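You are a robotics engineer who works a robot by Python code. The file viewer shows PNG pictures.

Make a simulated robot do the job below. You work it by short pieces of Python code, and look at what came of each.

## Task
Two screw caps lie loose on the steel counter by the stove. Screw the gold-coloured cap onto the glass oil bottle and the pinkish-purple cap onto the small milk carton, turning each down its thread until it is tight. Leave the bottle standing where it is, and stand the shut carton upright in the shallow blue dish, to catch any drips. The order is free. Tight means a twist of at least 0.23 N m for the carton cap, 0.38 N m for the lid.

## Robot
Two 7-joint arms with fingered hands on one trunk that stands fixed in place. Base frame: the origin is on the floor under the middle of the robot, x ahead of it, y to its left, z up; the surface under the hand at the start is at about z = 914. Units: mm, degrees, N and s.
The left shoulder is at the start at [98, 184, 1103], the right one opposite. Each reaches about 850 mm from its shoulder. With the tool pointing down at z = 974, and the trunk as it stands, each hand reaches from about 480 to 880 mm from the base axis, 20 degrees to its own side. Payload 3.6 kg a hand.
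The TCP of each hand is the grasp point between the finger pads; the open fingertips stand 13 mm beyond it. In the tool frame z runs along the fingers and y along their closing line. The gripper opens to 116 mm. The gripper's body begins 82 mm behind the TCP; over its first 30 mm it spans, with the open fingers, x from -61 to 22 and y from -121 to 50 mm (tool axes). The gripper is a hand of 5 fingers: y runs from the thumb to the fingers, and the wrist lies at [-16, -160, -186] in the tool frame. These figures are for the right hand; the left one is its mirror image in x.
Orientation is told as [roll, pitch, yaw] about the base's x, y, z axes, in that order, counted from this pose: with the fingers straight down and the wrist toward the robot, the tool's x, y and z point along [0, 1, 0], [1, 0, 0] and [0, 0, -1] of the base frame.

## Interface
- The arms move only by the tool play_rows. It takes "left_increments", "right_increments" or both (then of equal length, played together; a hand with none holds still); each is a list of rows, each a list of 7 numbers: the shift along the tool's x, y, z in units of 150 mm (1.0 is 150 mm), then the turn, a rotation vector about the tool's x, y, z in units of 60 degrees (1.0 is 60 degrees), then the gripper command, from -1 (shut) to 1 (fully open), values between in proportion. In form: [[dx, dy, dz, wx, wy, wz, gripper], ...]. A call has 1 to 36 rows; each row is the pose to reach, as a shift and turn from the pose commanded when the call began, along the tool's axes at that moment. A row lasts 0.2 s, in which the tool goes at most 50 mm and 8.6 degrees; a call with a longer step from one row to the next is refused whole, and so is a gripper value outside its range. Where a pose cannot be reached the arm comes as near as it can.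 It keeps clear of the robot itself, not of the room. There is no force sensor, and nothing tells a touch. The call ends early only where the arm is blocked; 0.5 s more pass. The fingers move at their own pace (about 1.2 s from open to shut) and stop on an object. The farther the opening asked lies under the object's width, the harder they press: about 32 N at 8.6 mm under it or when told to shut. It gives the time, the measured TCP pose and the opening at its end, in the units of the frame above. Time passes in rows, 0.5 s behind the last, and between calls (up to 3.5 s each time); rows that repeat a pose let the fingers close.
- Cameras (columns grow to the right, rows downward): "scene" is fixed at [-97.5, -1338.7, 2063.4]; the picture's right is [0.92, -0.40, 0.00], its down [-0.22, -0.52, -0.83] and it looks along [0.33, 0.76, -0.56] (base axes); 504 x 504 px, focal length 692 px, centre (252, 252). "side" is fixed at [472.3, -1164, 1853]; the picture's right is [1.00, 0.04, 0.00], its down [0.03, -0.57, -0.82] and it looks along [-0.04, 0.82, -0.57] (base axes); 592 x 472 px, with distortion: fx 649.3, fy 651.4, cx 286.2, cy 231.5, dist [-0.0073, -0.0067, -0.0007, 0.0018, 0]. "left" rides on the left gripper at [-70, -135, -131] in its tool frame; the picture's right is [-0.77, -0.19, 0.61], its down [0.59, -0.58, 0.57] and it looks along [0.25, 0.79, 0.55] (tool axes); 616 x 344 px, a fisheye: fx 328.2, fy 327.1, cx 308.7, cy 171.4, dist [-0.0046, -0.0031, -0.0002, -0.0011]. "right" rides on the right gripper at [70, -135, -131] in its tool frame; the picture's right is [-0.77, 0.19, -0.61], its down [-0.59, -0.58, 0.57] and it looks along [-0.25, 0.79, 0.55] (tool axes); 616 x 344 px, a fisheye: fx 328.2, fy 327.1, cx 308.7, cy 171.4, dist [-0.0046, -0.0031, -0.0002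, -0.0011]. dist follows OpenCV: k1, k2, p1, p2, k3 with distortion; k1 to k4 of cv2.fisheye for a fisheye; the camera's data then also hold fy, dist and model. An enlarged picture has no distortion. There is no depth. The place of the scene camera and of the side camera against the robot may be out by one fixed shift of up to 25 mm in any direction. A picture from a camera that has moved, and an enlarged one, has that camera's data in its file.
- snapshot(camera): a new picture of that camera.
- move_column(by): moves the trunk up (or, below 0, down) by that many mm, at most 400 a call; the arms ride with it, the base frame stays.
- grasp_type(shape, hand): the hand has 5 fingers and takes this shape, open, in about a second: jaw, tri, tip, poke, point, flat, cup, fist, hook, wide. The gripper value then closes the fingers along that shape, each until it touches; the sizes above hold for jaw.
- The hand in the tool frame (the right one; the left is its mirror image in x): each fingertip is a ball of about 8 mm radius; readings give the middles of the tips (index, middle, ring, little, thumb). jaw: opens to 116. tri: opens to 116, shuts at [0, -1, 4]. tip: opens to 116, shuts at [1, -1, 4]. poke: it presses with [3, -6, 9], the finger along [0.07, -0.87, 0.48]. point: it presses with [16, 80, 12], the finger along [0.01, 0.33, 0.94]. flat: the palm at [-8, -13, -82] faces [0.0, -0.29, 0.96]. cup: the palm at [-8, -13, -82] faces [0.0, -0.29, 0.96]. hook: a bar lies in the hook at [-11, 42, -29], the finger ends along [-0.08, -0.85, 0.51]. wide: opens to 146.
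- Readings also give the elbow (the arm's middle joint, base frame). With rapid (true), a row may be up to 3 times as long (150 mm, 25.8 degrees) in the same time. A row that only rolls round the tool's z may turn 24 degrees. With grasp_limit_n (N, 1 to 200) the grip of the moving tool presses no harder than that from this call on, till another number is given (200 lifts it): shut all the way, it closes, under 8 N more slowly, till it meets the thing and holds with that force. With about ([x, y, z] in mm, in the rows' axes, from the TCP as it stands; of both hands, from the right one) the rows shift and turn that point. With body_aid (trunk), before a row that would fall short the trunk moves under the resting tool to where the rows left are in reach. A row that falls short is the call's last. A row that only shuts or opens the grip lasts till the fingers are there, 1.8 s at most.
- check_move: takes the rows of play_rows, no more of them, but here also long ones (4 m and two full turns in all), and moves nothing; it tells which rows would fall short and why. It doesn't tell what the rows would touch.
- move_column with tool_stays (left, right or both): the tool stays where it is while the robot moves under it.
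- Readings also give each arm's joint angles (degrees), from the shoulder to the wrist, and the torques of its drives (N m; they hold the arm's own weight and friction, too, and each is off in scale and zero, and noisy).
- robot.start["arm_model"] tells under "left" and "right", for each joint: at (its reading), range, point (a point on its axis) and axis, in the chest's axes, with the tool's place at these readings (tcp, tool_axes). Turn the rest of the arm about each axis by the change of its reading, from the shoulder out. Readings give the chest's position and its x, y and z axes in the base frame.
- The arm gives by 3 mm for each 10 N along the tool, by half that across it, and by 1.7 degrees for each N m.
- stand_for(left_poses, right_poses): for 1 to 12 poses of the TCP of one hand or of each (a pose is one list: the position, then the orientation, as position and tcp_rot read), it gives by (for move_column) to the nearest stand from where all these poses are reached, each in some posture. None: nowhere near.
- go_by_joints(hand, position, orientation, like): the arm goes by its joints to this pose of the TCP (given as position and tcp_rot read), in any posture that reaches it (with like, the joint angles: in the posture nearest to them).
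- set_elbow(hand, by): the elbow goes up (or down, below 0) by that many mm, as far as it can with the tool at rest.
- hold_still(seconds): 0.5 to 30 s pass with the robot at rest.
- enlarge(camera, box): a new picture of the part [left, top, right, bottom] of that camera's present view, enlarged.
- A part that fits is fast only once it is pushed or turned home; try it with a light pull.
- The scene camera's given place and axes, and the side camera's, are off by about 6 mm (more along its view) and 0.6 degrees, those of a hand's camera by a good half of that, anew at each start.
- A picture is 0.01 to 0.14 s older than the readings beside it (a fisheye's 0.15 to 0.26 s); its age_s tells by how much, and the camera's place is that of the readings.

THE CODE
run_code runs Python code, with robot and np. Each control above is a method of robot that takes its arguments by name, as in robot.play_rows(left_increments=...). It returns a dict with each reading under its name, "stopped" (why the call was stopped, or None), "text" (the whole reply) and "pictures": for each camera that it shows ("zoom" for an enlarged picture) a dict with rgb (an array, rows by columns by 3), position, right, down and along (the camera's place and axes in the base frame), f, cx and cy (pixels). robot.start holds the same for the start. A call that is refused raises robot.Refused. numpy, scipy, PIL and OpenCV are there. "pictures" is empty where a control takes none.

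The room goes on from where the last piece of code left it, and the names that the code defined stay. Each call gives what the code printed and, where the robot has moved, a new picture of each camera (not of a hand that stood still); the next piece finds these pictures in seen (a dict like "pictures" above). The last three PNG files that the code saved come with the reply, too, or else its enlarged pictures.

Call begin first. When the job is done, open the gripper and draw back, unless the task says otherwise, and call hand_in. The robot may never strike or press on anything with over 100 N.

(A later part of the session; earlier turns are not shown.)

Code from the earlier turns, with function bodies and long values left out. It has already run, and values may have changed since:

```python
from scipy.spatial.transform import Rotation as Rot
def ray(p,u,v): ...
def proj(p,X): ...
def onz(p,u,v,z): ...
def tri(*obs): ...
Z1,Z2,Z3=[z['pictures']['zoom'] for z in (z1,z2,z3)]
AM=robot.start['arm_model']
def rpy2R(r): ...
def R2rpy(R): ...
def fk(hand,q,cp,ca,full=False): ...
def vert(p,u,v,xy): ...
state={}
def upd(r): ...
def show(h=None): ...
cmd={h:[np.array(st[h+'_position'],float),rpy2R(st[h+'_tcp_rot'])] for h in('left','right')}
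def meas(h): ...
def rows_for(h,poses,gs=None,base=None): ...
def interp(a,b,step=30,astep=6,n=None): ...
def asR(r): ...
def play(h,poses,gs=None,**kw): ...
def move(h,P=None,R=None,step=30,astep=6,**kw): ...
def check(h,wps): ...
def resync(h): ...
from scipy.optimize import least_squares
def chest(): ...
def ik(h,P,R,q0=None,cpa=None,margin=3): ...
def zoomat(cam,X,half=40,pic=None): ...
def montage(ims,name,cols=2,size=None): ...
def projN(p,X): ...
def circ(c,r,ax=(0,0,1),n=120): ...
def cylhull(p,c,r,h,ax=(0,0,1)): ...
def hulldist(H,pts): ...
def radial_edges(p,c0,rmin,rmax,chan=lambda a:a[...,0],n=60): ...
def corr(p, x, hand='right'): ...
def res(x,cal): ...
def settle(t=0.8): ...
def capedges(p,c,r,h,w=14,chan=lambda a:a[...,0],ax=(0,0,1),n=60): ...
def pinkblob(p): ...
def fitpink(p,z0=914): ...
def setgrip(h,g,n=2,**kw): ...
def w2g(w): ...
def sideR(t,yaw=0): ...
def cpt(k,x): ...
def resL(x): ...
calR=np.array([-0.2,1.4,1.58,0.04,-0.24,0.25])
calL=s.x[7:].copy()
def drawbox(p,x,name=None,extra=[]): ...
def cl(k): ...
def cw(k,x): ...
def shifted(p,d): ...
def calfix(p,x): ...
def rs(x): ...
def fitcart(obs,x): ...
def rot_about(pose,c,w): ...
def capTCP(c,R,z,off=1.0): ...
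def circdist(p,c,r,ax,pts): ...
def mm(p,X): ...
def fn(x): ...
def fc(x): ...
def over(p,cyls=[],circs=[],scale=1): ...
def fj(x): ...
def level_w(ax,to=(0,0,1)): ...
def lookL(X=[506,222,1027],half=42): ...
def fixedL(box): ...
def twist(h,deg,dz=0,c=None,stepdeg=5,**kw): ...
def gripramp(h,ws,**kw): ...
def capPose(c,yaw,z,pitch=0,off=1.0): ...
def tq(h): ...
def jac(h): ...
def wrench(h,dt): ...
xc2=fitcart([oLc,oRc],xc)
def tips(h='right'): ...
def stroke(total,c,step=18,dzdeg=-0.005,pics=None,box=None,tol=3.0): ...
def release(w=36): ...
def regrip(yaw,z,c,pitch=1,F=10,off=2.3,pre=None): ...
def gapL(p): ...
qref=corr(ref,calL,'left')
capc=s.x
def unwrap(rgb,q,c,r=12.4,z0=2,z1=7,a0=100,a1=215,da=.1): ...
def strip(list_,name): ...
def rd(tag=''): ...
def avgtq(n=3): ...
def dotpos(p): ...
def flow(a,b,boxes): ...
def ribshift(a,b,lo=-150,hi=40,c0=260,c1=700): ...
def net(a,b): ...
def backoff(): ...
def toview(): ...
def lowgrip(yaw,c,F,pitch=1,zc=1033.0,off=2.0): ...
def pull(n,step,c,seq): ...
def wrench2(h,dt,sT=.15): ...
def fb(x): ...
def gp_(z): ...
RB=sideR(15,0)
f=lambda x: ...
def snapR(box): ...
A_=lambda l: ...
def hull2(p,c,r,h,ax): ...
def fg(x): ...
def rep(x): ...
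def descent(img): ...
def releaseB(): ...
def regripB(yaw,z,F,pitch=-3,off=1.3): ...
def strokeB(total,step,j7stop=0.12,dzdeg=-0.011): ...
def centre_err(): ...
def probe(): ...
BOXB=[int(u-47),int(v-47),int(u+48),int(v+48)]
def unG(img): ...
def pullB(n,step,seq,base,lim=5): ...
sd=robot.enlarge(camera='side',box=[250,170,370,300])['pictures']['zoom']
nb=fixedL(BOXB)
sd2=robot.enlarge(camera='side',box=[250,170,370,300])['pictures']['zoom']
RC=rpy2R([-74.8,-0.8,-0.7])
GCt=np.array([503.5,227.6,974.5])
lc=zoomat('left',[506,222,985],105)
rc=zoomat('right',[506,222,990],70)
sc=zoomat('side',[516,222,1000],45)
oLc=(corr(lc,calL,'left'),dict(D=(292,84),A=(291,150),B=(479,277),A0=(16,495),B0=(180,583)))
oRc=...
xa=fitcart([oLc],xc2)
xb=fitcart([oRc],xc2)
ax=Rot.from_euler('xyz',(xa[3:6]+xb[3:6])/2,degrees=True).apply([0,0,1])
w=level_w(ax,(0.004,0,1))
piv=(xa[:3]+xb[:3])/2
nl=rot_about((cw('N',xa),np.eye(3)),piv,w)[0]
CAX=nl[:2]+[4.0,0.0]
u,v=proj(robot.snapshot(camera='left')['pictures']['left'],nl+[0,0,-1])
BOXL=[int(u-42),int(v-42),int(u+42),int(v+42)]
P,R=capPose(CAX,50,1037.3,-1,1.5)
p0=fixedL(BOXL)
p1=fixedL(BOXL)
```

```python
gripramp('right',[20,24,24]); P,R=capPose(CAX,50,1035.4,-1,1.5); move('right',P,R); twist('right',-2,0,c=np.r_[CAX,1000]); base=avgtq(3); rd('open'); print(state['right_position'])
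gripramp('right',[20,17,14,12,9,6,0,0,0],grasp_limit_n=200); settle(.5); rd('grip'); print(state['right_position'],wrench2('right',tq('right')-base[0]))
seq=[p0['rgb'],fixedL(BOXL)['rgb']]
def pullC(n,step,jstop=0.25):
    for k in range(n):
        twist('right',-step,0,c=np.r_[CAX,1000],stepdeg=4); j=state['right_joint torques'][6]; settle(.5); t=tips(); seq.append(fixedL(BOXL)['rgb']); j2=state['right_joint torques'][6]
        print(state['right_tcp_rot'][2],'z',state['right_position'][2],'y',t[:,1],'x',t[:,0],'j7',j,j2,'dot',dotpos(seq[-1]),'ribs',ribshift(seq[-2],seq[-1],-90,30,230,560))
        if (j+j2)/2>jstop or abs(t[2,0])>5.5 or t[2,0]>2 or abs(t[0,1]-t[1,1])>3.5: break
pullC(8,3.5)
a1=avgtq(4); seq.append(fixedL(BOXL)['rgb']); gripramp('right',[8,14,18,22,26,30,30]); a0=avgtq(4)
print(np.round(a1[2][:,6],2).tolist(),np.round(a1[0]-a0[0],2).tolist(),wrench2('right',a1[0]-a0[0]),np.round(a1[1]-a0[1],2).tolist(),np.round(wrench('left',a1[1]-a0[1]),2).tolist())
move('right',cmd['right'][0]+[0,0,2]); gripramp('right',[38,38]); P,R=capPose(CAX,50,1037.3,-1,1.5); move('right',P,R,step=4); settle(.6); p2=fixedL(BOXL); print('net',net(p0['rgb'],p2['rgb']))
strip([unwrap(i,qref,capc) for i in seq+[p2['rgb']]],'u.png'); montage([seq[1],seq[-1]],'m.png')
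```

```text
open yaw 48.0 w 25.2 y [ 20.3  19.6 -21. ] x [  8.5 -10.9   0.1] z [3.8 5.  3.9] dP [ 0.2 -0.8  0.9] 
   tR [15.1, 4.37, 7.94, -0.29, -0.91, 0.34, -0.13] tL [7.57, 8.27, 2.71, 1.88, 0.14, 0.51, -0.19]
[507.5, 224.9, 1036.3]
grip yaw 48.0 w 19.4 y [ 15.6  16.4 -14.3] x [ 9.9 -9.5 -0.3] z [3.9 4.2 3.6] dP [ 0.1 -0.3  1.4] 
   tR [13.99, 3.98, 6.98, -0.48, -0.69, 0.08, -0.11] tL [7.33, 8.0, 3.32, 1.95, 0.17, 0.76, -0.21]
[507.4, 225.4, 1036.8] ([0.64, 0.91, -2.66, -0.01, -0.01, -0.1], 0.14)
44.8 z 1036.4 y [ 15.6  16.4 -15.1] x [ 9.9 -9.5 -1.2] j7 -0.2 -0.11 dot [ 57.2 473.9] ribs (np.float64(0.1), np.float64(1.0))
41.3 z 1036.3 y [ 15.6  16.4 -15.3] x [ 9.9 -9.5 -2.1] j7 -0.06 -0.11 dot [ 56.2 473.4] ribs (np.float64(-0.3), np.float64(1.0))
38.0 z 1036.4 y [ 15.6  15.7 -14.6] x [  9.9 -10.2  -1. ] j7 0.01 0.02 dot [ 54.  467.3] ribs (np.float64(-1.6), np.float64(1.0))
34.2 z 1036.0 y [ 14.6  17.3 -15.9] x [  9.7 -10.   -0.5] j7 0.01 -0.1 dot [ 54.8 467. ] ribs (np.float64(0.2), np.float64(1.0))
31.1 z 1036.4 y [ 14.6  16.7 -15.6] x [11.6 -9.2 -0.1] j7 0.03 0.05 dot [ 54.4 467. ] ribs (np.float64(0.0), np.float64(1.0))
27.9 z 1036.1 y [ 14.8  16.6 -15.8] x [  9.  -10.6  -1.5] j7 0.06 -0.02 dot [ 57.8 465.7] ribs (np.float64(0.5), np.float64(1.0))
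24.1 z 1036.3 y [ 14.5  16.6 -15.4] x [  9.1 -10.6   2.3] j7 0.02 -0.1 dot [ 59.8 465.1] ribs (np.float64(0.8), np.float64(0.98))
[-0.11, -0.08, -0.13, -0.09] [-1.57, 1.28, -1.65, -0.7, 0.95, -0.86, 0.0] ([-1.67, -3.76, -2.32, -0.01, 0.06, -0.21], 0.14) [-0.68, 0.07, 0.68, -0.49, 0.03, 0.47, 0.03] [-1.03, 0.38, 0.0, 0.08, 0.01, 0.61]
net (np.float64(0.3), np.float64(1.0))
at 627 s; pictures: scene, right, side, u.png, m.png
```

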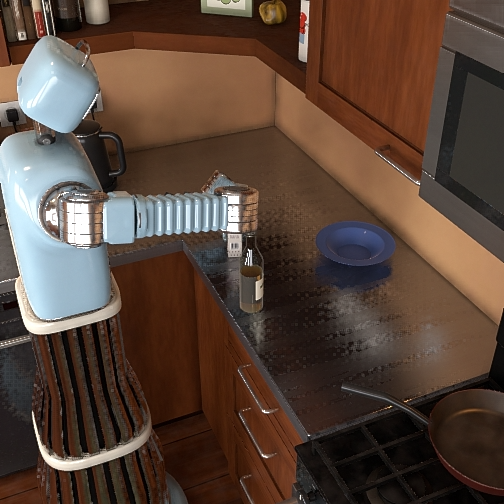

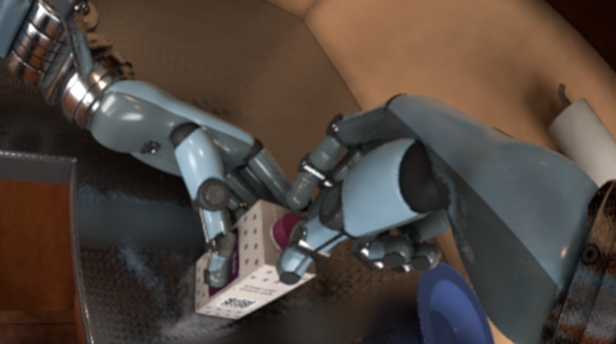

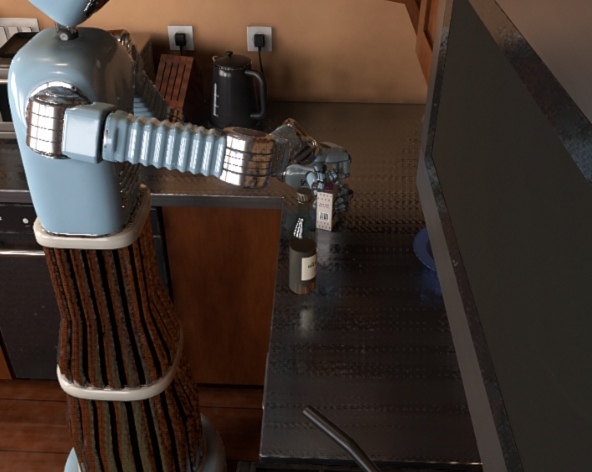

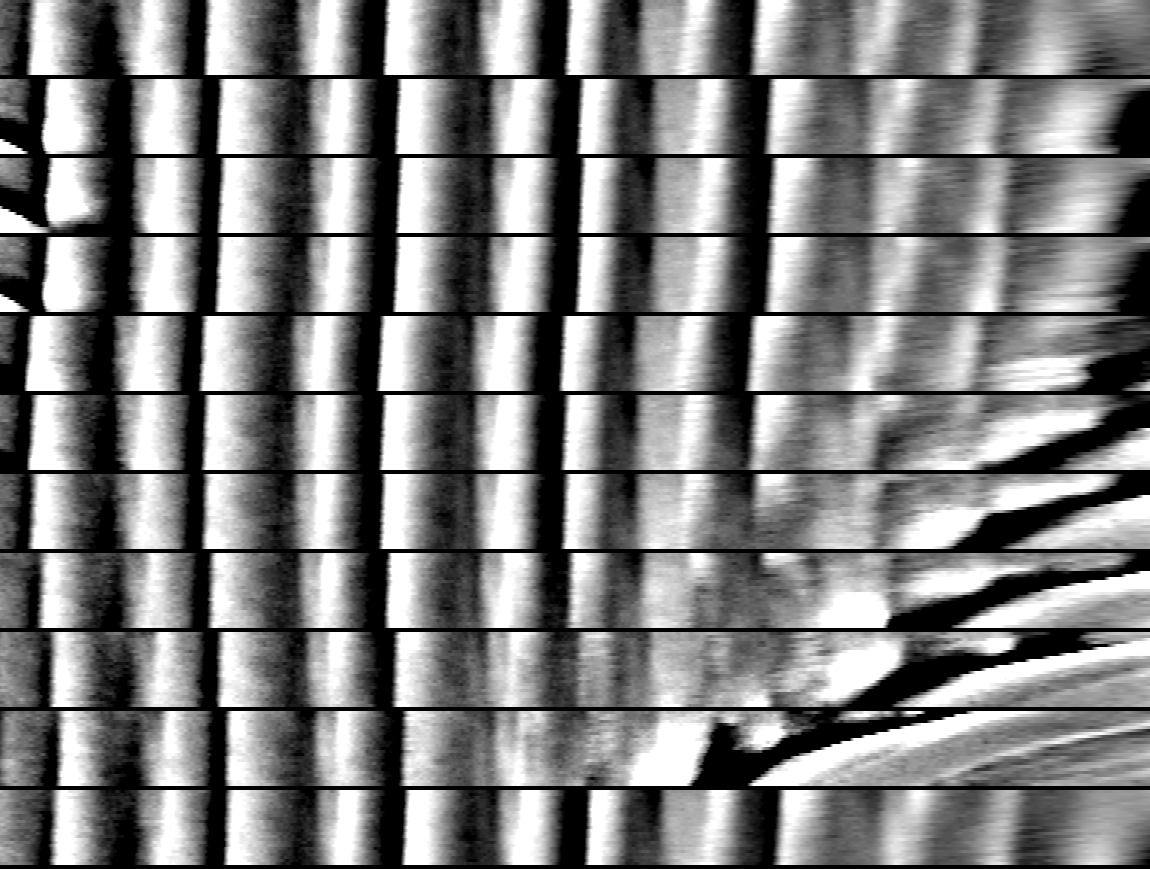

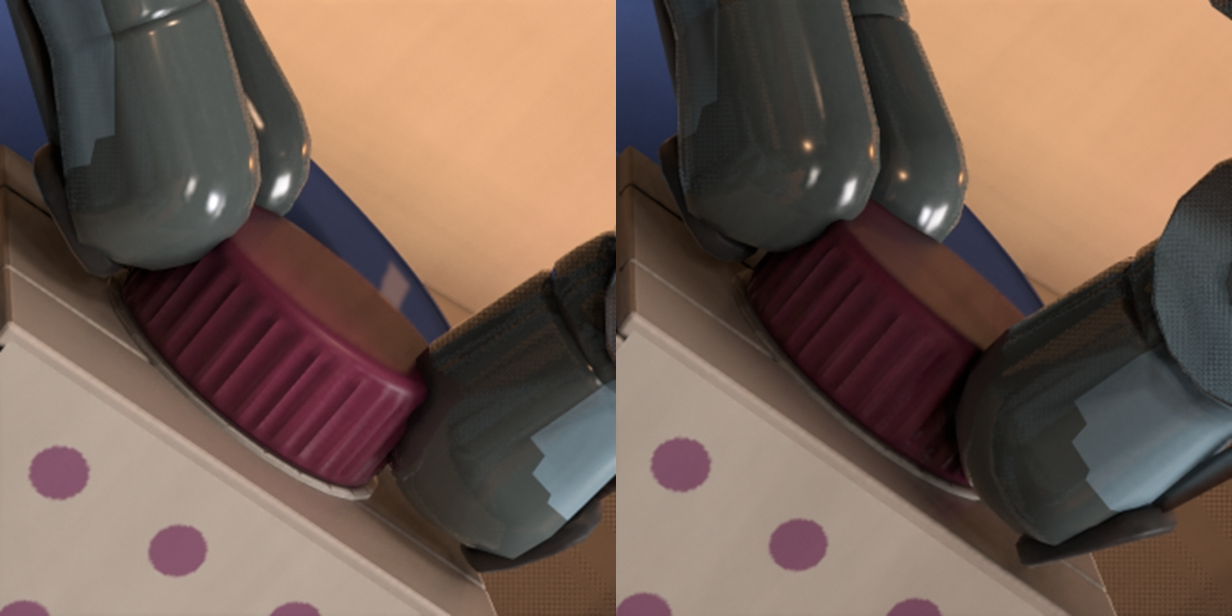

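```python
def trial(pitch,zc,F,yaw=50,off=1.5):
    global seq
    gripramp('right',[30,24,24]); P,R=capPose(CAX,yaw,zc-1.5,pitch,off); move('right',P,R,step=1.5); settle(.5); zt=state['right_position'][2]
    P,R=capPose(CAX,yaw,zc,pitch,off); move('right',P,R); settle(.5); print('touch z',zt,'now',state['right_position'][2],'elbow',state['right_elbow'])
    gripramp('right',[20,17,14,12,9,6,0,0],grasp_limit_n=F); settle(.5); rd('grip'); seq=[fixedL(BOXL)['rgb']]
    if abs(tips()[0,1]-tips()[1,1])<3: pullC(7,3.5,jstop=0.28)
    a1=avgtq(3); gripramp('right',[8,14,18,22,26,30,30]); a0=avgtq(3)
    print(np.round(a1[2][:,6],2).tolist(),wrench2('right',a1[0]-a0[0]),np.round(wrench('left',a1[1]-a0[1]),2).tolist())
    move('right',cmd['right'][0]+[0,0,3]); gripramp('right',[38,38]); P,R=capPose(CAX,50,1037.3,-1,1.5); move('right',P,R,step=4); settle(.6); return fixedL(BOXL)
CAX=CAX+[0.5,-0.7]
p3=trial(-3,1034.8,18); print('net',net(p2['rgb'],p3['rgb']))
strip([unwrap(i,qref,capc) for i in [p2['rgb']]+seq+[p3['rgb']]],'u.png'); montage([seq[0],seq[-1]],'m.png')
```

```text
touch z 1035.1 now 1035.3 elbow [347.4, -182.9, 1304.9]
grip yaw 49.8 w 14.8 y [ 18.1  16.  -15.9] x [10.6 -9.3 -0.1] z [4.9 5.3 3.9] dP [-0.3 -1.2  2.3] 
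   tR [13.67, 3.16, 6.97, 0.29, -0.57, 0.28, -0.18] tL [7.3, 8.48, 3.32, 1.51, 0.11, 0.81, -0.24]
46.8 z 1037.4 y [ 18.1  16.1 -15.7] x [10.6 -9.6 -0.2] j7 -0.02 -0.12 dot [ 60.7 475.6] ribs (np.float64(-0.7), np.float64(1.0))
43.2 z 1037.3 y [ 18.1  16.1 -16.1] x [10.6 -9.6 -2.5] j7 -0.01 -0.03 dot [ 59.5 475.1] ribs (np.float64(-0.4), np.float64(1.0))
39.6 z 1038.0 y [ 17.   16.1 -16.1] x [ 9.2 -9.6 -2.5] j7 0.04 -0.02 dot [ 59.  474.9] ribs (np.float64(-0.1), np.float64(1.0))
36.4 z 1037.9 y [ 17.1  17.1 -16.1] x [ 9.1 -9.4 -2.5] j7 0.06 -0.03 dot [ 60.6 474.2] ribs (np.float64(0.4), np.float64(1.0))
32.5 z 1037.0 y [ 17.1  15.3 -16.3] x [ 9.1 -9.3 -0.8] j7 0.09 -0.02 dot [ 56.3 473. ] ribs (np.float64(-1.7), np.float64(1.0))
29.3 z 1037.0 y [ 17.1  15.3 -16.3] x [ 9.1 -9.3 -0.8] j7 0.11 0.05 dot [ 56.  473.1] ribs (np.float64(-0.1), np.float64(1.0))
25.5 z 1037.5 y [ 17.1  15.3 -16.3] x [ 9.1 -9.3 -0.8] j7 0.1 0.05 dot [ 59.7 476. ] ribs (np.float64(0.8), np.float64(1.0))
[0.08, -0.02, 0.01] ([-2.89, -0.52, -3.13, -0.02, 0.08, -0.25], 0.15) [-0.47, -0.37, 1.12, 0.16, 0.11, 0.41]
net (np.float64(-0.2), np.float64(1.0))
at 649 s; pictures: scene, side, u.png, m.png
```

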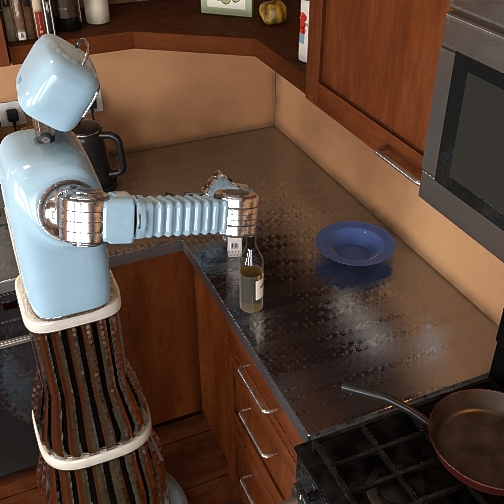

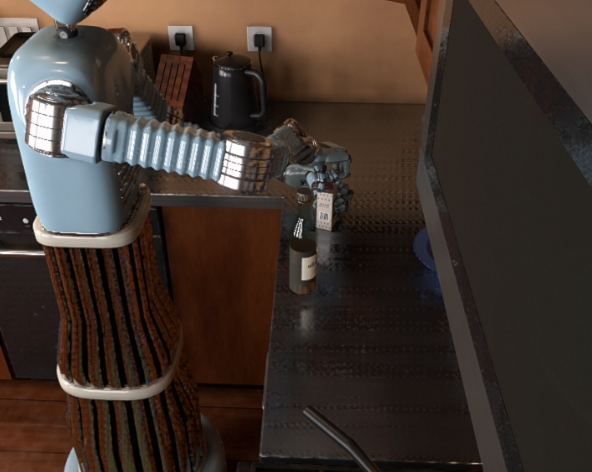

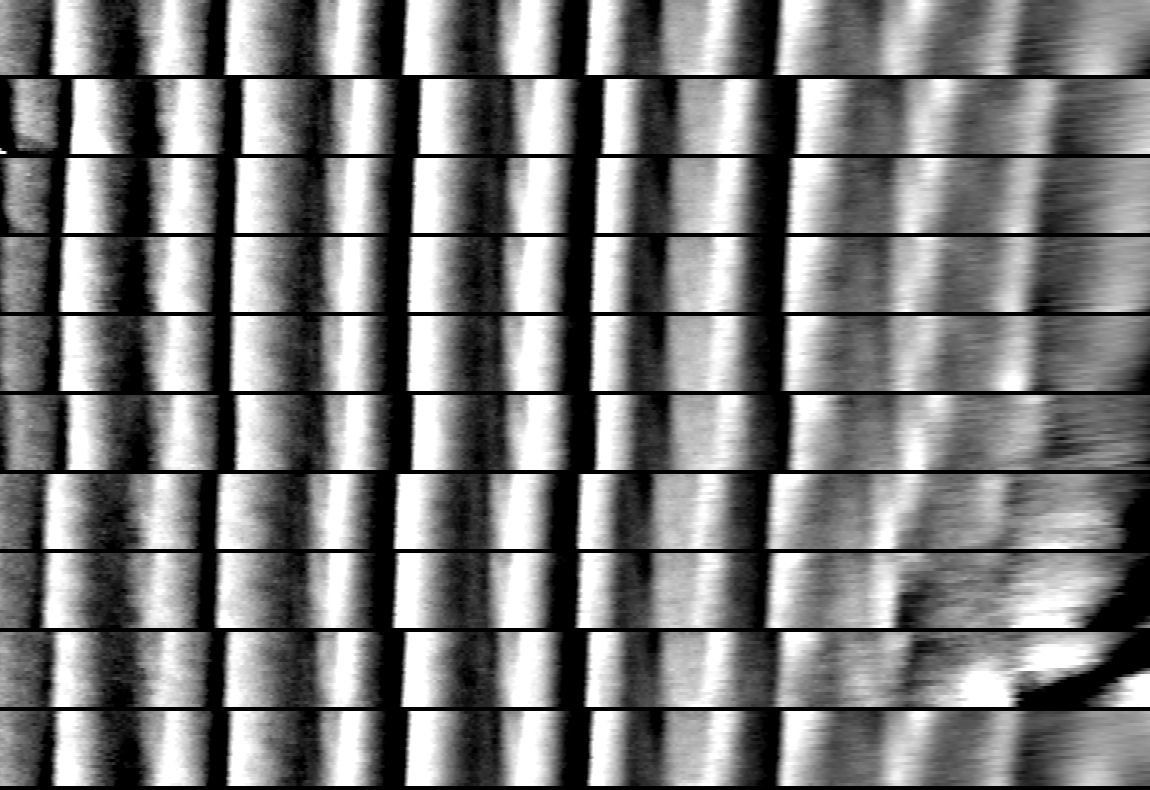

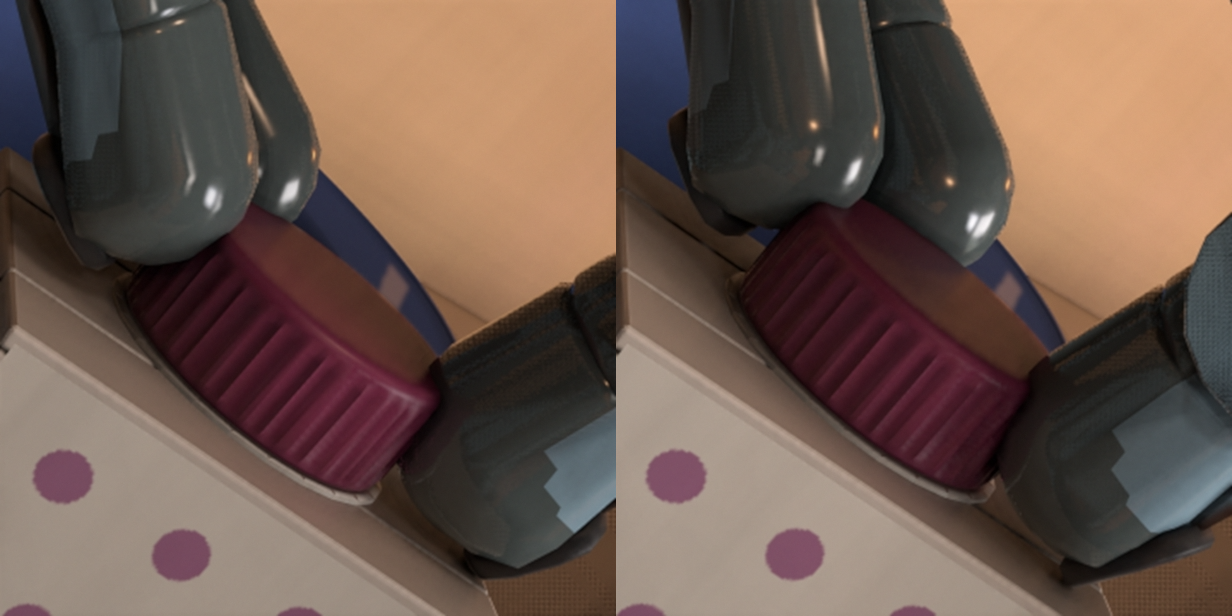

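```python
r=robot.hold_still(seconds=0.6); upd(r)
show('left'); show('right')
print(r['text'][:2500])
import inspect
```

```text
left [502.8, 227.4, 974.1] [-75.2, -2.6, -0.7] w 32.0 q [5.9, 33.5, -5.2, 65.9, 130.9, -48.9, -29.7] elb [80.1, 361.4, 1111.3]
t 650.1 chest [4.4, -0.1, 1369.1] [0.9999, 0.0, -0.0135]
right [506.6, 223.2, 1036.8] [-0.1, -0.9, 49.7] w 37.7 q [78.8, 17.3, -88.8, 82.8, 37.2, -36.7, 59.6] elb [349.9, -177.4, 1310.5]
t 650.1 chest [4.4, -0.1, 1369.1] [0.9999, 0.0, -0.0135]
clock: 650.1
left_position: [502.8, 227.4, 974.1]
left_tcp_rot: [-75.2, -2.6, -0.7]
left_width: 32.0
left_shape: jaw
left_fingertips: [[-8.2, 27.7, 4.7], [10.0, 29.0, 4.7], [28.6, 30.8, -0.4], [42.6, 25.4, -16.9], [0.5, -24.2, 5.5]]
left_joint angles: [5.9, 33.5, -5.2, 65.9, 130.9, -48.9, -29.7]
left_joint torques: [7.03, 7.76, 2.36, 1.42, -0.1, 0.59, -0.24]
left_elbow: [80.1, 361.4, 1111.3]
right_position: [506.6, 223.2, 1036.8]
right_tcp_rot: [-0.1, -0.9, 49.7]
right_width: 37.7
right_shape: tri
right_fingertips: [[9.5, 27.3, 3.9], [-8.4, 27.4, 5.3], [-25.3, -26.1, -51.5], [-37.3, -29.2, -60.4], [0.0, -27.1, 4.3]]
right_joint angles: [78.8, 17.3, -88.8, 82.8, 37.2, -36.7, 59.6]
right_joint torques: [15.97, 3.41, 8.38, 0.24, -0.84, 0.6, -0.07]
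right_elbow: [349.9, -177.4, 1310.5]
trunk travel left (down, up): [-559.0, 203.0]
chest position: [4.4, -0.1, 1369.1]
chest axes: [[0.9999, 0.0, -0.0135], [0.0, 1.0, 0.0], [0.0135, 0.0, 0.9999]]
at 650 s; pictures: scene, side
```

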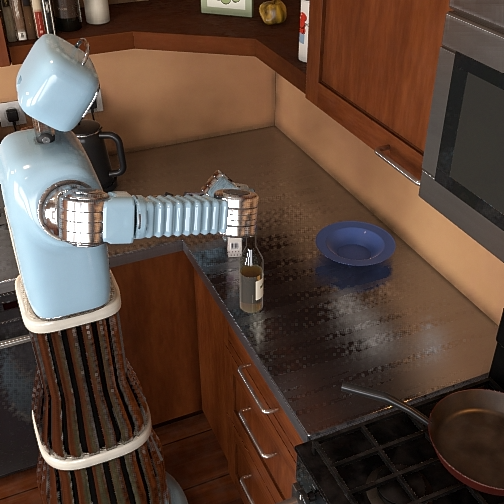

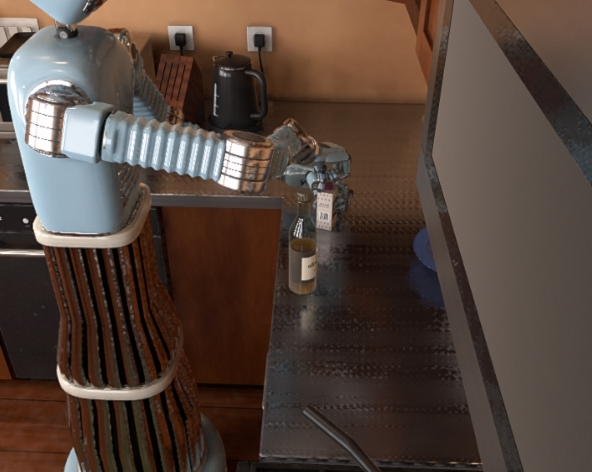

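```python
P,R=cmd['right']
print(P,R2rpy(R))
move('right',P+[0,0,40],step=10); show('right'); show('left')
P,R=cmd['right']
print(check('right',[(P+[0,0,60],R),(P+[0,0,120],R),(P+[0,0,160],R)]))
move('right',P+[0,0,80],step=20); settle(0.6); show('right'); show('left')
```

```text
[ 507.9  224.9 1037.3] [-0. -1. 50.]
right [505.8, 224.1, 1078.8] [-0.1, -0.9, 49.7] w 37.7 q [83.7, 19.9, -87.9, 86.8, 42.3, -38.9, 59.4] elb [356.6, -182.3, 1339.9]
t 651.2 chest [4.7, -1.2, 1366.8] [0.9999, 0.0, -0.0139]
left [502.8, 227.4, 974.1] [-75.1, -2.6, -0.6] w 32.0 q [5.8, 33.7, -5.2, 66.4, 130.9, -48.7, -29.4] elb [82.3, 363.3, 1107.7]
t 651.2 chest [4.7, -1.2, 1366.8] [0.9999, 0.0, -0.0139]
every row is in reach
right fingertips at the last pose, as now bent (base frame): [[517.0, 250.0, 1235.0], [531.0, 238.0, 1234.0], [509.0, 186.0, 1289.0], [516.0, 176.0, 1297.0], [490.0, 202.0, 1234.0]]
right [507.7, 223.4, 1157.8] [-0.1, -0.9, 49.7] w 37.7 q [92.7, 24.2, -84.9, 91.2, 53.9, -42.2, 56.2] elb [358.7, -190.0, 1400.1]
t 653.2 chest [3.2, 0.5, 1364.4] [0.9999, 0.0, -0.0144]
left [502.8, 227.5, 974.1] [-75.1, -2.6, -0.6] w 32.0 q [5.6, 34.0, -5.2, 67.1, 130.8, -48.4, -28.9] elb [80.0, 363.9, 1109.9]
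t 653.2 chest [3.2, 0.5, 1364.4] [0.9999, 0.0, -0.0144]
at 653 s; pictures: scene, right, side
```

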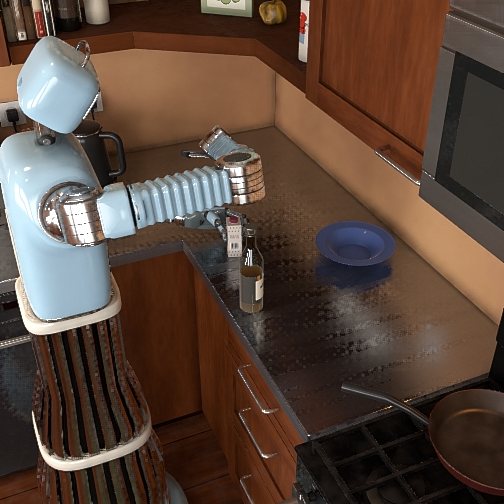

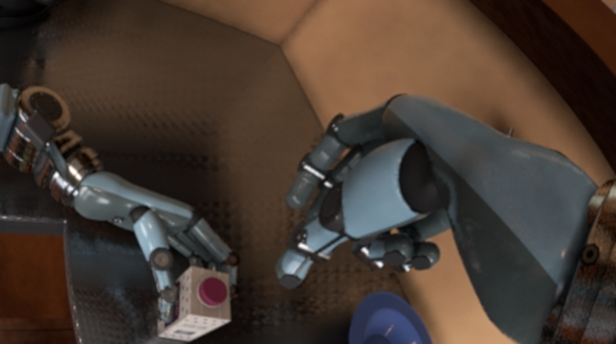

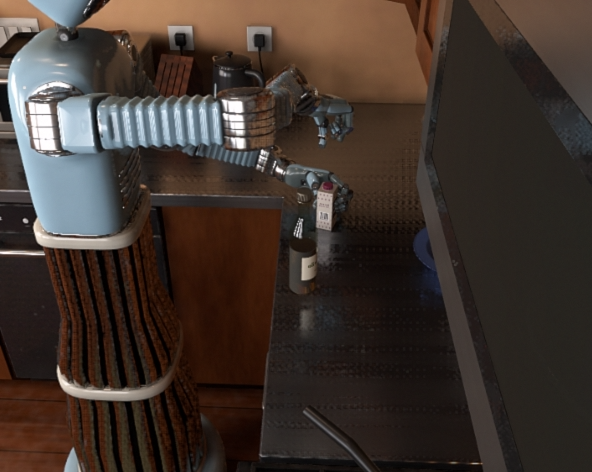

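```python
def camview(h,P,R,X):
    R=asR(R); s=1 if h=='right' else -1
    c=np.array(P)+R@np.array([70*s,-135,-131])
    if h=='right': rt,dn,al=[np.array(v) for v in([-0.77,0.19,-0.61],[-0.59,-0.58,0.57],[-0.25,0.79,0.55])]
    else: rt,dn,al=[np.array(v) for v in([-0.77,-0.19,0.61],[0.59,-0.58,0.57],[0.25,0.79,0.55])]
    d=R.T@(np.array(X)-c); x,y,z=d@rt,d@dn,d@al; th=np.arctan2(np.hypot(x,y),z); r=np.hypot(x,y)
    return np.round([308.7+328*th*x/r,171.4+327*th*y/r,np.linalg.norm(d)])
D=[809,76,935]
for P,rp in [((508,225,1230),(0,-1,50)),((540,180,1230),(0,0,20)),((560,120,1230),(0,0,0)),((560,120,1230),(0,0,-20)),((560,120,1230),(0,0,-35)),((560,-100,1230),(0,0,0)),((560,-150,1230),(0,0,0)),((560,-150,1230),(0,0,20)),((560,-200,1230),(0,0,10))]:
    q,e,pts=ik('right',P,rp)
    print(P,rp,camview('right',P,rp,D),round(e,1),np.round(pts[3]),np.round(pts[5]))
z=zoomat('right',[809,76,935],70)
```

```text
(508, 225, 1230) (0, -1, 50) [356. 373. 619.] 0.0 [ 351. -191. 1441.] [ 416.   89. 1414.]
(540, 180, 1230) (0, 0, 20) [313. 276. 611.] 0.0 [ 349. -174. 1451.] [ 395.  110. 1416.]
(560, 120, 1230) (0, 0, 0) [252. 221. 585.] 0.0 [ 348. -178. 1458.] [ 400.  104. 1416.]
(560, 120, 1230) (0, 0, -20) [211. 192. 574.] 0.0 [ 341. -120. 1459.] [ 404.  160. 1416.]
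(560, 120, 1230) (0, 0, -35) [176. 177. 562.] 0.0 [ 330.  -75. 1449.] [ 420.  199. 1416.]
(560, -100, 1230) (0, 0, 0) [150. 146. 583.] 0.0 [ 280. -376. 1459.] [ 400. -116. 1416.]
(560, -150, 1230) (0, 0, 0) [129. 129. 594.] 0.0 [ 249. -409. 1460.] [ 400. -166. 1416.]
(560, -150, 1230) (0, 0, 20) [189. 144. 620.] 0.0 [ 222. -431. 1462.] [ 415. -220. 1416.]
(560, -200, 1230) (0, 0, 10) [142. 117. 624.] 0.0 [ 202. -444. 1463.] [ 405. -244. 1416.]
at 653 s; pictures: 1069_zoom.png
```

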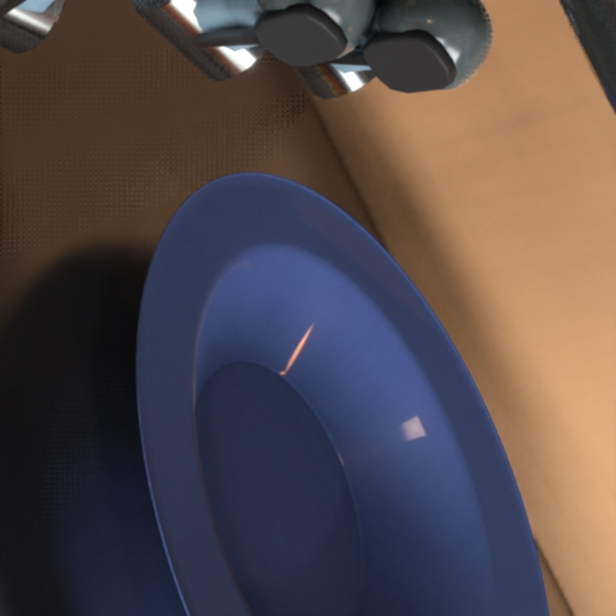

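```python
dz0=z
move('right',[508,225,1230],step=25); show('right')
move('right',[560,130,1230],[0,0,-10],step=25); settle(0.8); show('right'); show('left')
dz1=zoomat('right',[809,76,935],75)
move('right',[570,-150,1230],[0,0,0],step=30); settle(0.8); show('right'); show('left')
dz2=zoomat('right',[809,76,935],75)
```

```text
right [506.0, 222.1, 1230.7] [-0.1, -0.9, 49.7] w 37.7 q [100.1, 27.2, -82.0, 91.6, 65.2, -44.7, 51.2] elb [349.6, -194.8, 1449.4]
t 654.2 chest [3.4, 0.3, 1366.9] [0.9999, 0.0001, -0.0139]
right [558.9, 128.6, 1231.3] [-0.1, 0.0, -10.0] w 37.7 q [104.7, 18.9, -83.9, 85.2, 57.0, -87.4, 100.7] elb [345.2, -142.9, 1459.1]
t 657.7 chest [3.5, 0.3, 1366.9] [0.9999, 0.0, -0.014]
left [502.9, 227.6, 974.1] [-75.1, -2.5, -0.6] w 32.0 q [5.8, 33.9, -5.5, 66.5, 131.2, -48.5, -29.4] elb [84.9, 364.5, 1108.7]
t 657.7 chest [3.5, 0.3, 1366.9] [0.9999, 0.0, -0.014]
right [568.1, -152.7, 1230.2] [0.3, 0.1, -0.3] w 37.7 q [93.5, 71.1, -86.8, 116.4, 53.7, -62.1, 79.9] elb [251.1, -406.2, 1466.2]
t 660.9 chest [4.5, 0.2, 1367.5] [0.9999, 0.0001, -0.0138]
left [503.0, 227.6, 974.1] [-75.1, -2.5, -0.6] w 32.0 q [5.8, 33.8, -5.4, 66.2, 131.2, -48.6, -29.6] elb [81.3, 362.5, 1110.2]
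t 660.9 chest [4.5, 0.2, 1367.5] [0.9999, 0.0001, -0.0138]
at 661 s; pictures: scene, right, side, 1074_zoom.png, 1078_zoom.png
```

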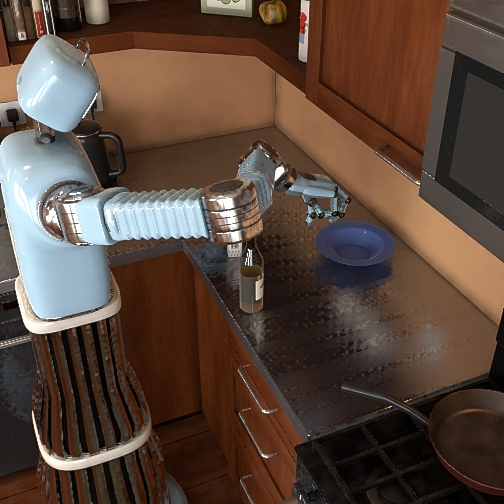

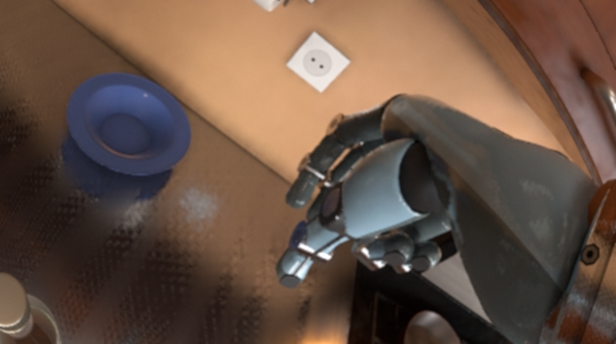

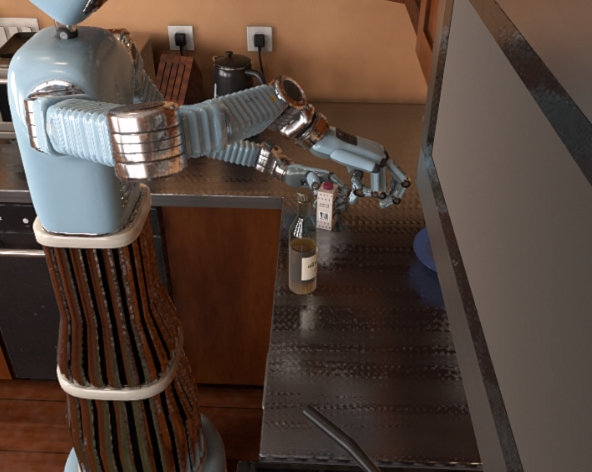

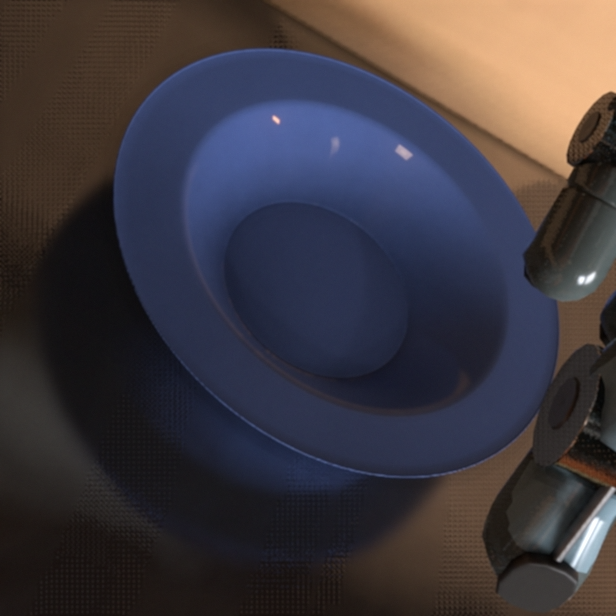

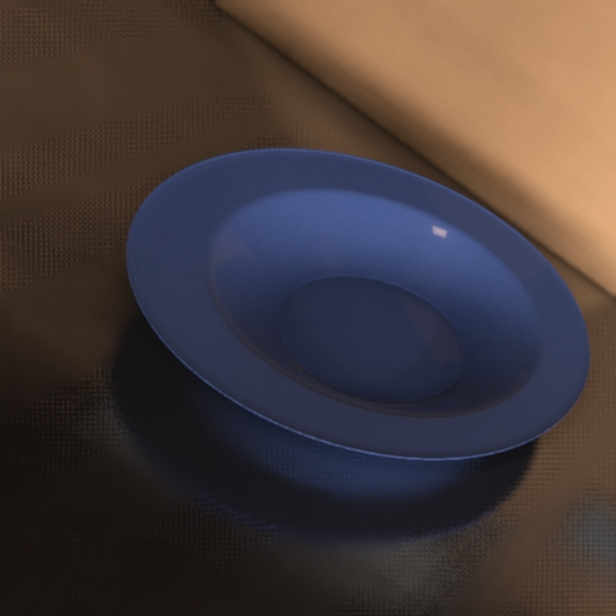

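```python
c0,c1,c2=[corr(z,calR,'right') for z in(dz0,dz1,dz2)]
def fitc(obs,x0,fixz=None):
    def f(x):
        o=[]
        for p,pts in obs:
            for u,v in pts:
                X=onz(p,u,v,x[2] if fixz is None else fixz); o.append(np.hypot(X[0]-x[0],X[1]-x[1])-x[3])
        return np.array(o)
    s=least_squares(f,x0); return np.round(s.x,1),np.round(np.std(s.fun),2)
rim=[(c0,[(248,173),(137,360),(186,610),(545,600),(410,277),(180,211),(330,201)]),(c1,[(270,49),(114,195),(405,478),(558,330),(200,382),(460,132),(160,87),(500,452)]),(c2,[(280,148),(126,255),(450,459),(590,355),(240,403),(480,203)])]
flo=[(c0,[(245,362),(285,374),(343,462),(364,560),(205,385)]),(c1,[(290,202),(225,268),(408,312),(345,378),(370,235),(245,218)]),(c2,[(350,276),(277,322),(465,360),(420,296),(400,403),(300,287)])]
inn=[(c0,[(270,245),(196,370),(440,400)]),(c1,[(290,100),(184,205),(507,310),(390,415),(430,168)]),(c2,[(320,189),(209,262),(543,345),(430,417)])]
print('rim',fitc(rim,[809,76,956,110])); print('floor',fitc(flo,[809,76,920,48])); print('inner',fitc(inn,[809,76,950,80]))
```

```text
rim (array([822.3,  76.1, 957.4, 114.5]), np.float64(0.85))
floor (array([821.7,  76. , 919.4,  48.9]), np.float64(0.46))
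inner (array([821.4,  76.2, 954.9,  84. ]), np.float64(1.91))
at 661 s; pictures: none, as the robot has not moved
```

```python
move('right',[580,-230,1230],[0,0,5],step=30)
print(robot.start['chest position'],robot.start['chest axes'])
print(cmd['left'][0],R2rpy(cmd['left'][1]),meas('left')[0])
P,R=cmd['left']
move('left',P+[0,0,2.0],step=1); show('left')
gripramp('left',[26,28,30,32,34,36,38,40,43,46,50,55,60,70,80,90,100]); settle(0.8); show('left')
z=zoomat('left',[505,227,975],110)
```

```text
[56.1, -0.5, 1082.8] [[0.9826, 0.0, -0.1858], [0.0, 1.0, 0.0], [0.1858, 0.0, 0.9826]]
[502.2 227.9 970.9] [-75.1  -2.1  -0.7] [503.  227.6 974.1]
left [502.9, 227.7, 974.3] [-75.1, -2.3, -0.7] w 32.0 q [5.9, 33.7, -5.4, 65.9, 131.1, -48.7, -29.7] elb [83.1, 362.2, 1110.2]
t 662.5 chest [4.9, -0.6, 1369.3] [0.9999, -0.0001, -0.0138]
left [503.4, 227.1, 973.1] [-75.0, -2.2, -0.7] w 99.2 q [5.8, 33.8, -5.6, 66.0, 131.0, -48.5, -29.4] elb [80.8, 363.3, 1112.6]
t 668.3 chest [2.7, -0.3, 1369.4] [0.9999, 0.0, -0.0139]
at 668 s; pictures: scene, right, left, side, 1085_zoom.png
```

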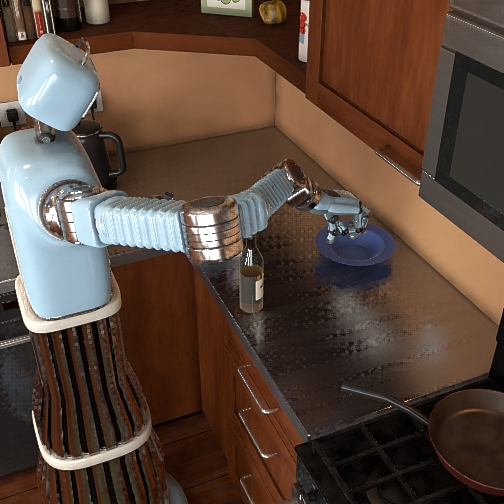

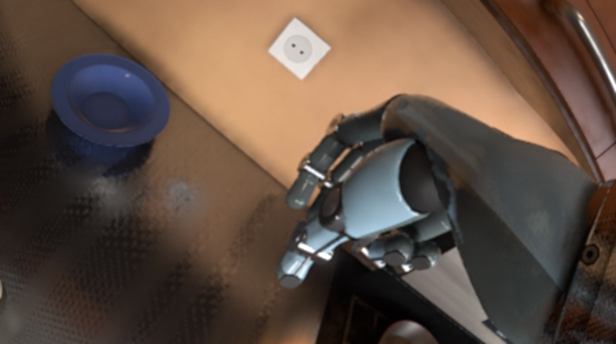

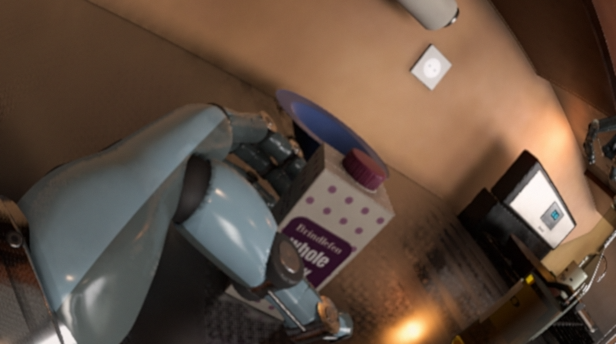

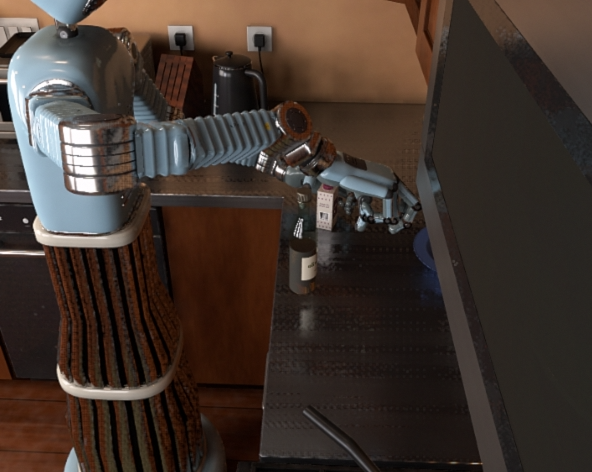

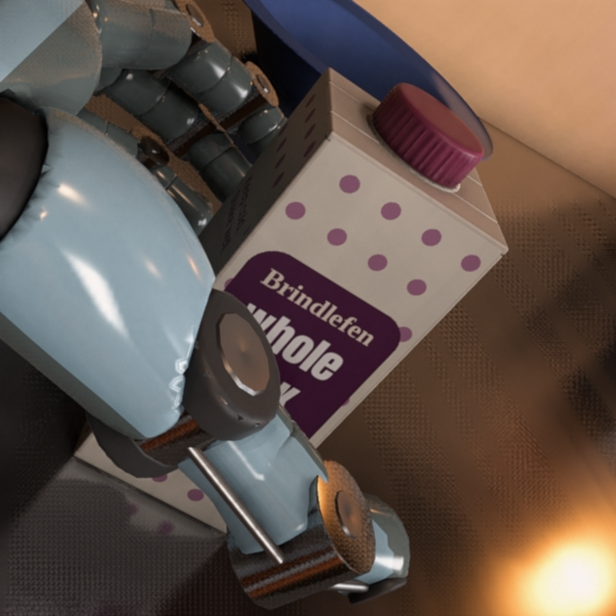

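```python
k0=z
P,R=cmd['left']
move('left',P-R[:,2]*75,step=12); settle(0.7); show('left')
k1=zoomat('left',[505,227,975],80)
P,R=cmd['left']
move('left',P+[0,0,130],step=25); show('left')
for yaw in(-18,0,-30):
    print(yaw,robot.stand_for(left_poses=[[505,227,1010,0,0,-18],[505,227,1100,0,0,-18],[821,76,1100,0,0,yaw],[821,76,1015,0,0,yaw]])['text'])
```

```text
left [503.8, 300.5, 994.0] [-75.0, -2.2, -0.7] w 99.3 q [8.7, 39.0, -1.0, 56.9, 133.1, -58.5, -29.5] elb [95.8, 385.6, 1131.0]
t 670.8 chest [2.7, -0.3, 1369.4] [0.9999, 0.0, -0.0139]
left [504.0, 301.3, 1122.4] [-75.0, -2.0, -0.6] w 99.3 q [1.9, 53.1, 0.1, 83.9, 133.8, -45.9, -8.0] elb [61.3, 442.7, 1183.1]
t 672.4 chest [4.0, 0.5, 1367.6] [0.9999, 0.0, -0.0143]
-18 by: None
0 by: None
-30 by: None
at 672 s; pictures: scene, left, side, 1090_zoom.png
```

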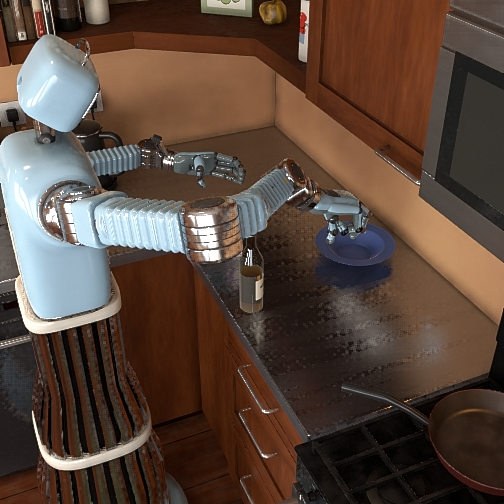

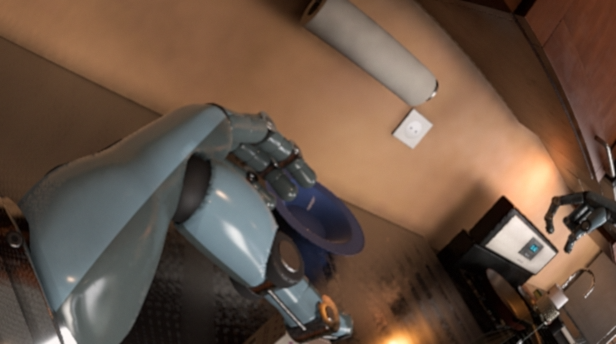

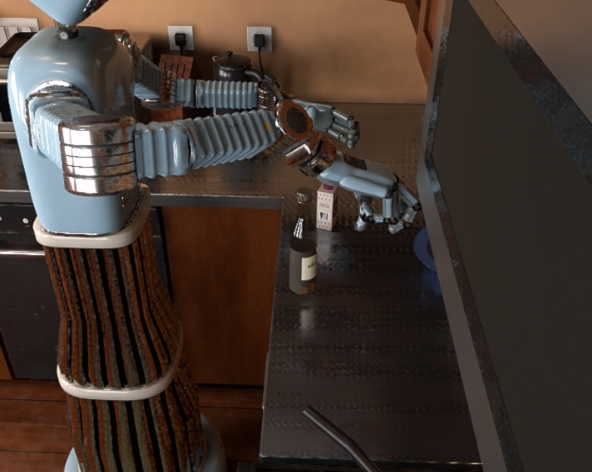

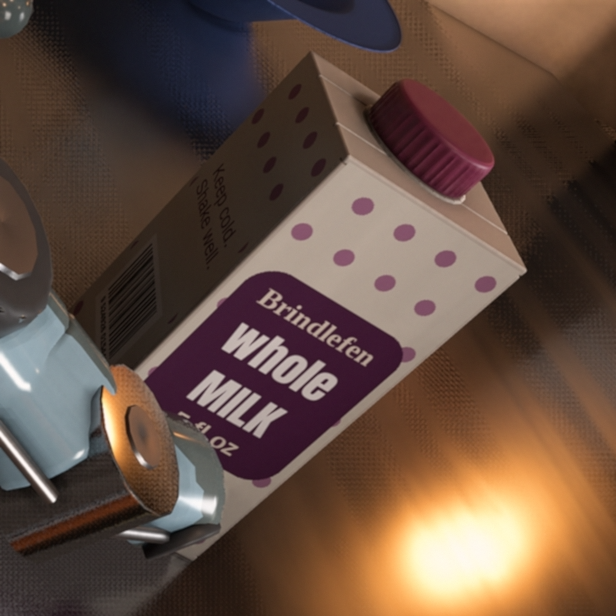

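```python
xk=fitcart([(corr(k0,calL,'left'),{'A':(332,136),'B':(508,250),'D':(329,68),'A0':(75,457)}),(corr(k1,calL,'left'),{'A':(347,156),'B':(527,270),'D':(311,52)})],xc2)
for p in ([505,227,1010,0,0,-18],[505,227,1100,0,0,-18],[505,227,1010,0,0,0],[821,76,1100,0,0,-18],[821,76,1015,0,0,-18],[821,76,1015,0,0,0],[821,76,1015,0,0,-30],[821,76,1070,0,0,-10],[821,76,1015,-20,0,-10],[821,76,1015,0,-10,-10],[660,150,1080,0,0,-18]):
    print(p,robot.stand_for(left_poses=[p])['text'])
print(robot.start['left_position'],robot.start['left_joint angles'],AM['left']['range'])
```

```text
pose [503.68, 228.5, 912.84, -0.29, -0.14, -17.32] rms 0.625544427722548 neck [ 503.6  229.1 1028.3]
[505, 227, 1010, 0, 0, -18] by: 0.0
[505, 227, 1100, 0, 0, -18] by: 0.0
[505, 227, 1010, 0, 0, 0] by: 0.0
[821, 76, 1100, 0, 0, -18] by: None
[821, 76, 1015, 0, 0, -18] by: None
[821, 76, 1015, 0, 0, 0] by: None
[821, 76, 1015, 0, 0, -30] by: None
[821, 76, 1070, 0, 0, -10] by: None
[821, 76, 1015, -20, 0, -10] by: None
[821, 76, 1015, 0, -10, -10] by: -400.0
[660, 150, 1080, 0, 0, -18] by: -100.0
[485.1, 207.8, 1287.5] [116.5, 74.3, -32.5, 98.3, 83.3, -115.2, 46.9] [[-66.0, 170.0], [-23.0, 147.0], [-147.0, 147.0], [2.0, 144.0], [-164.0, 164.0], [-115.0, 115.0], [-172.0, 172.0]]
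at 672 s; pictures: scene, side
```

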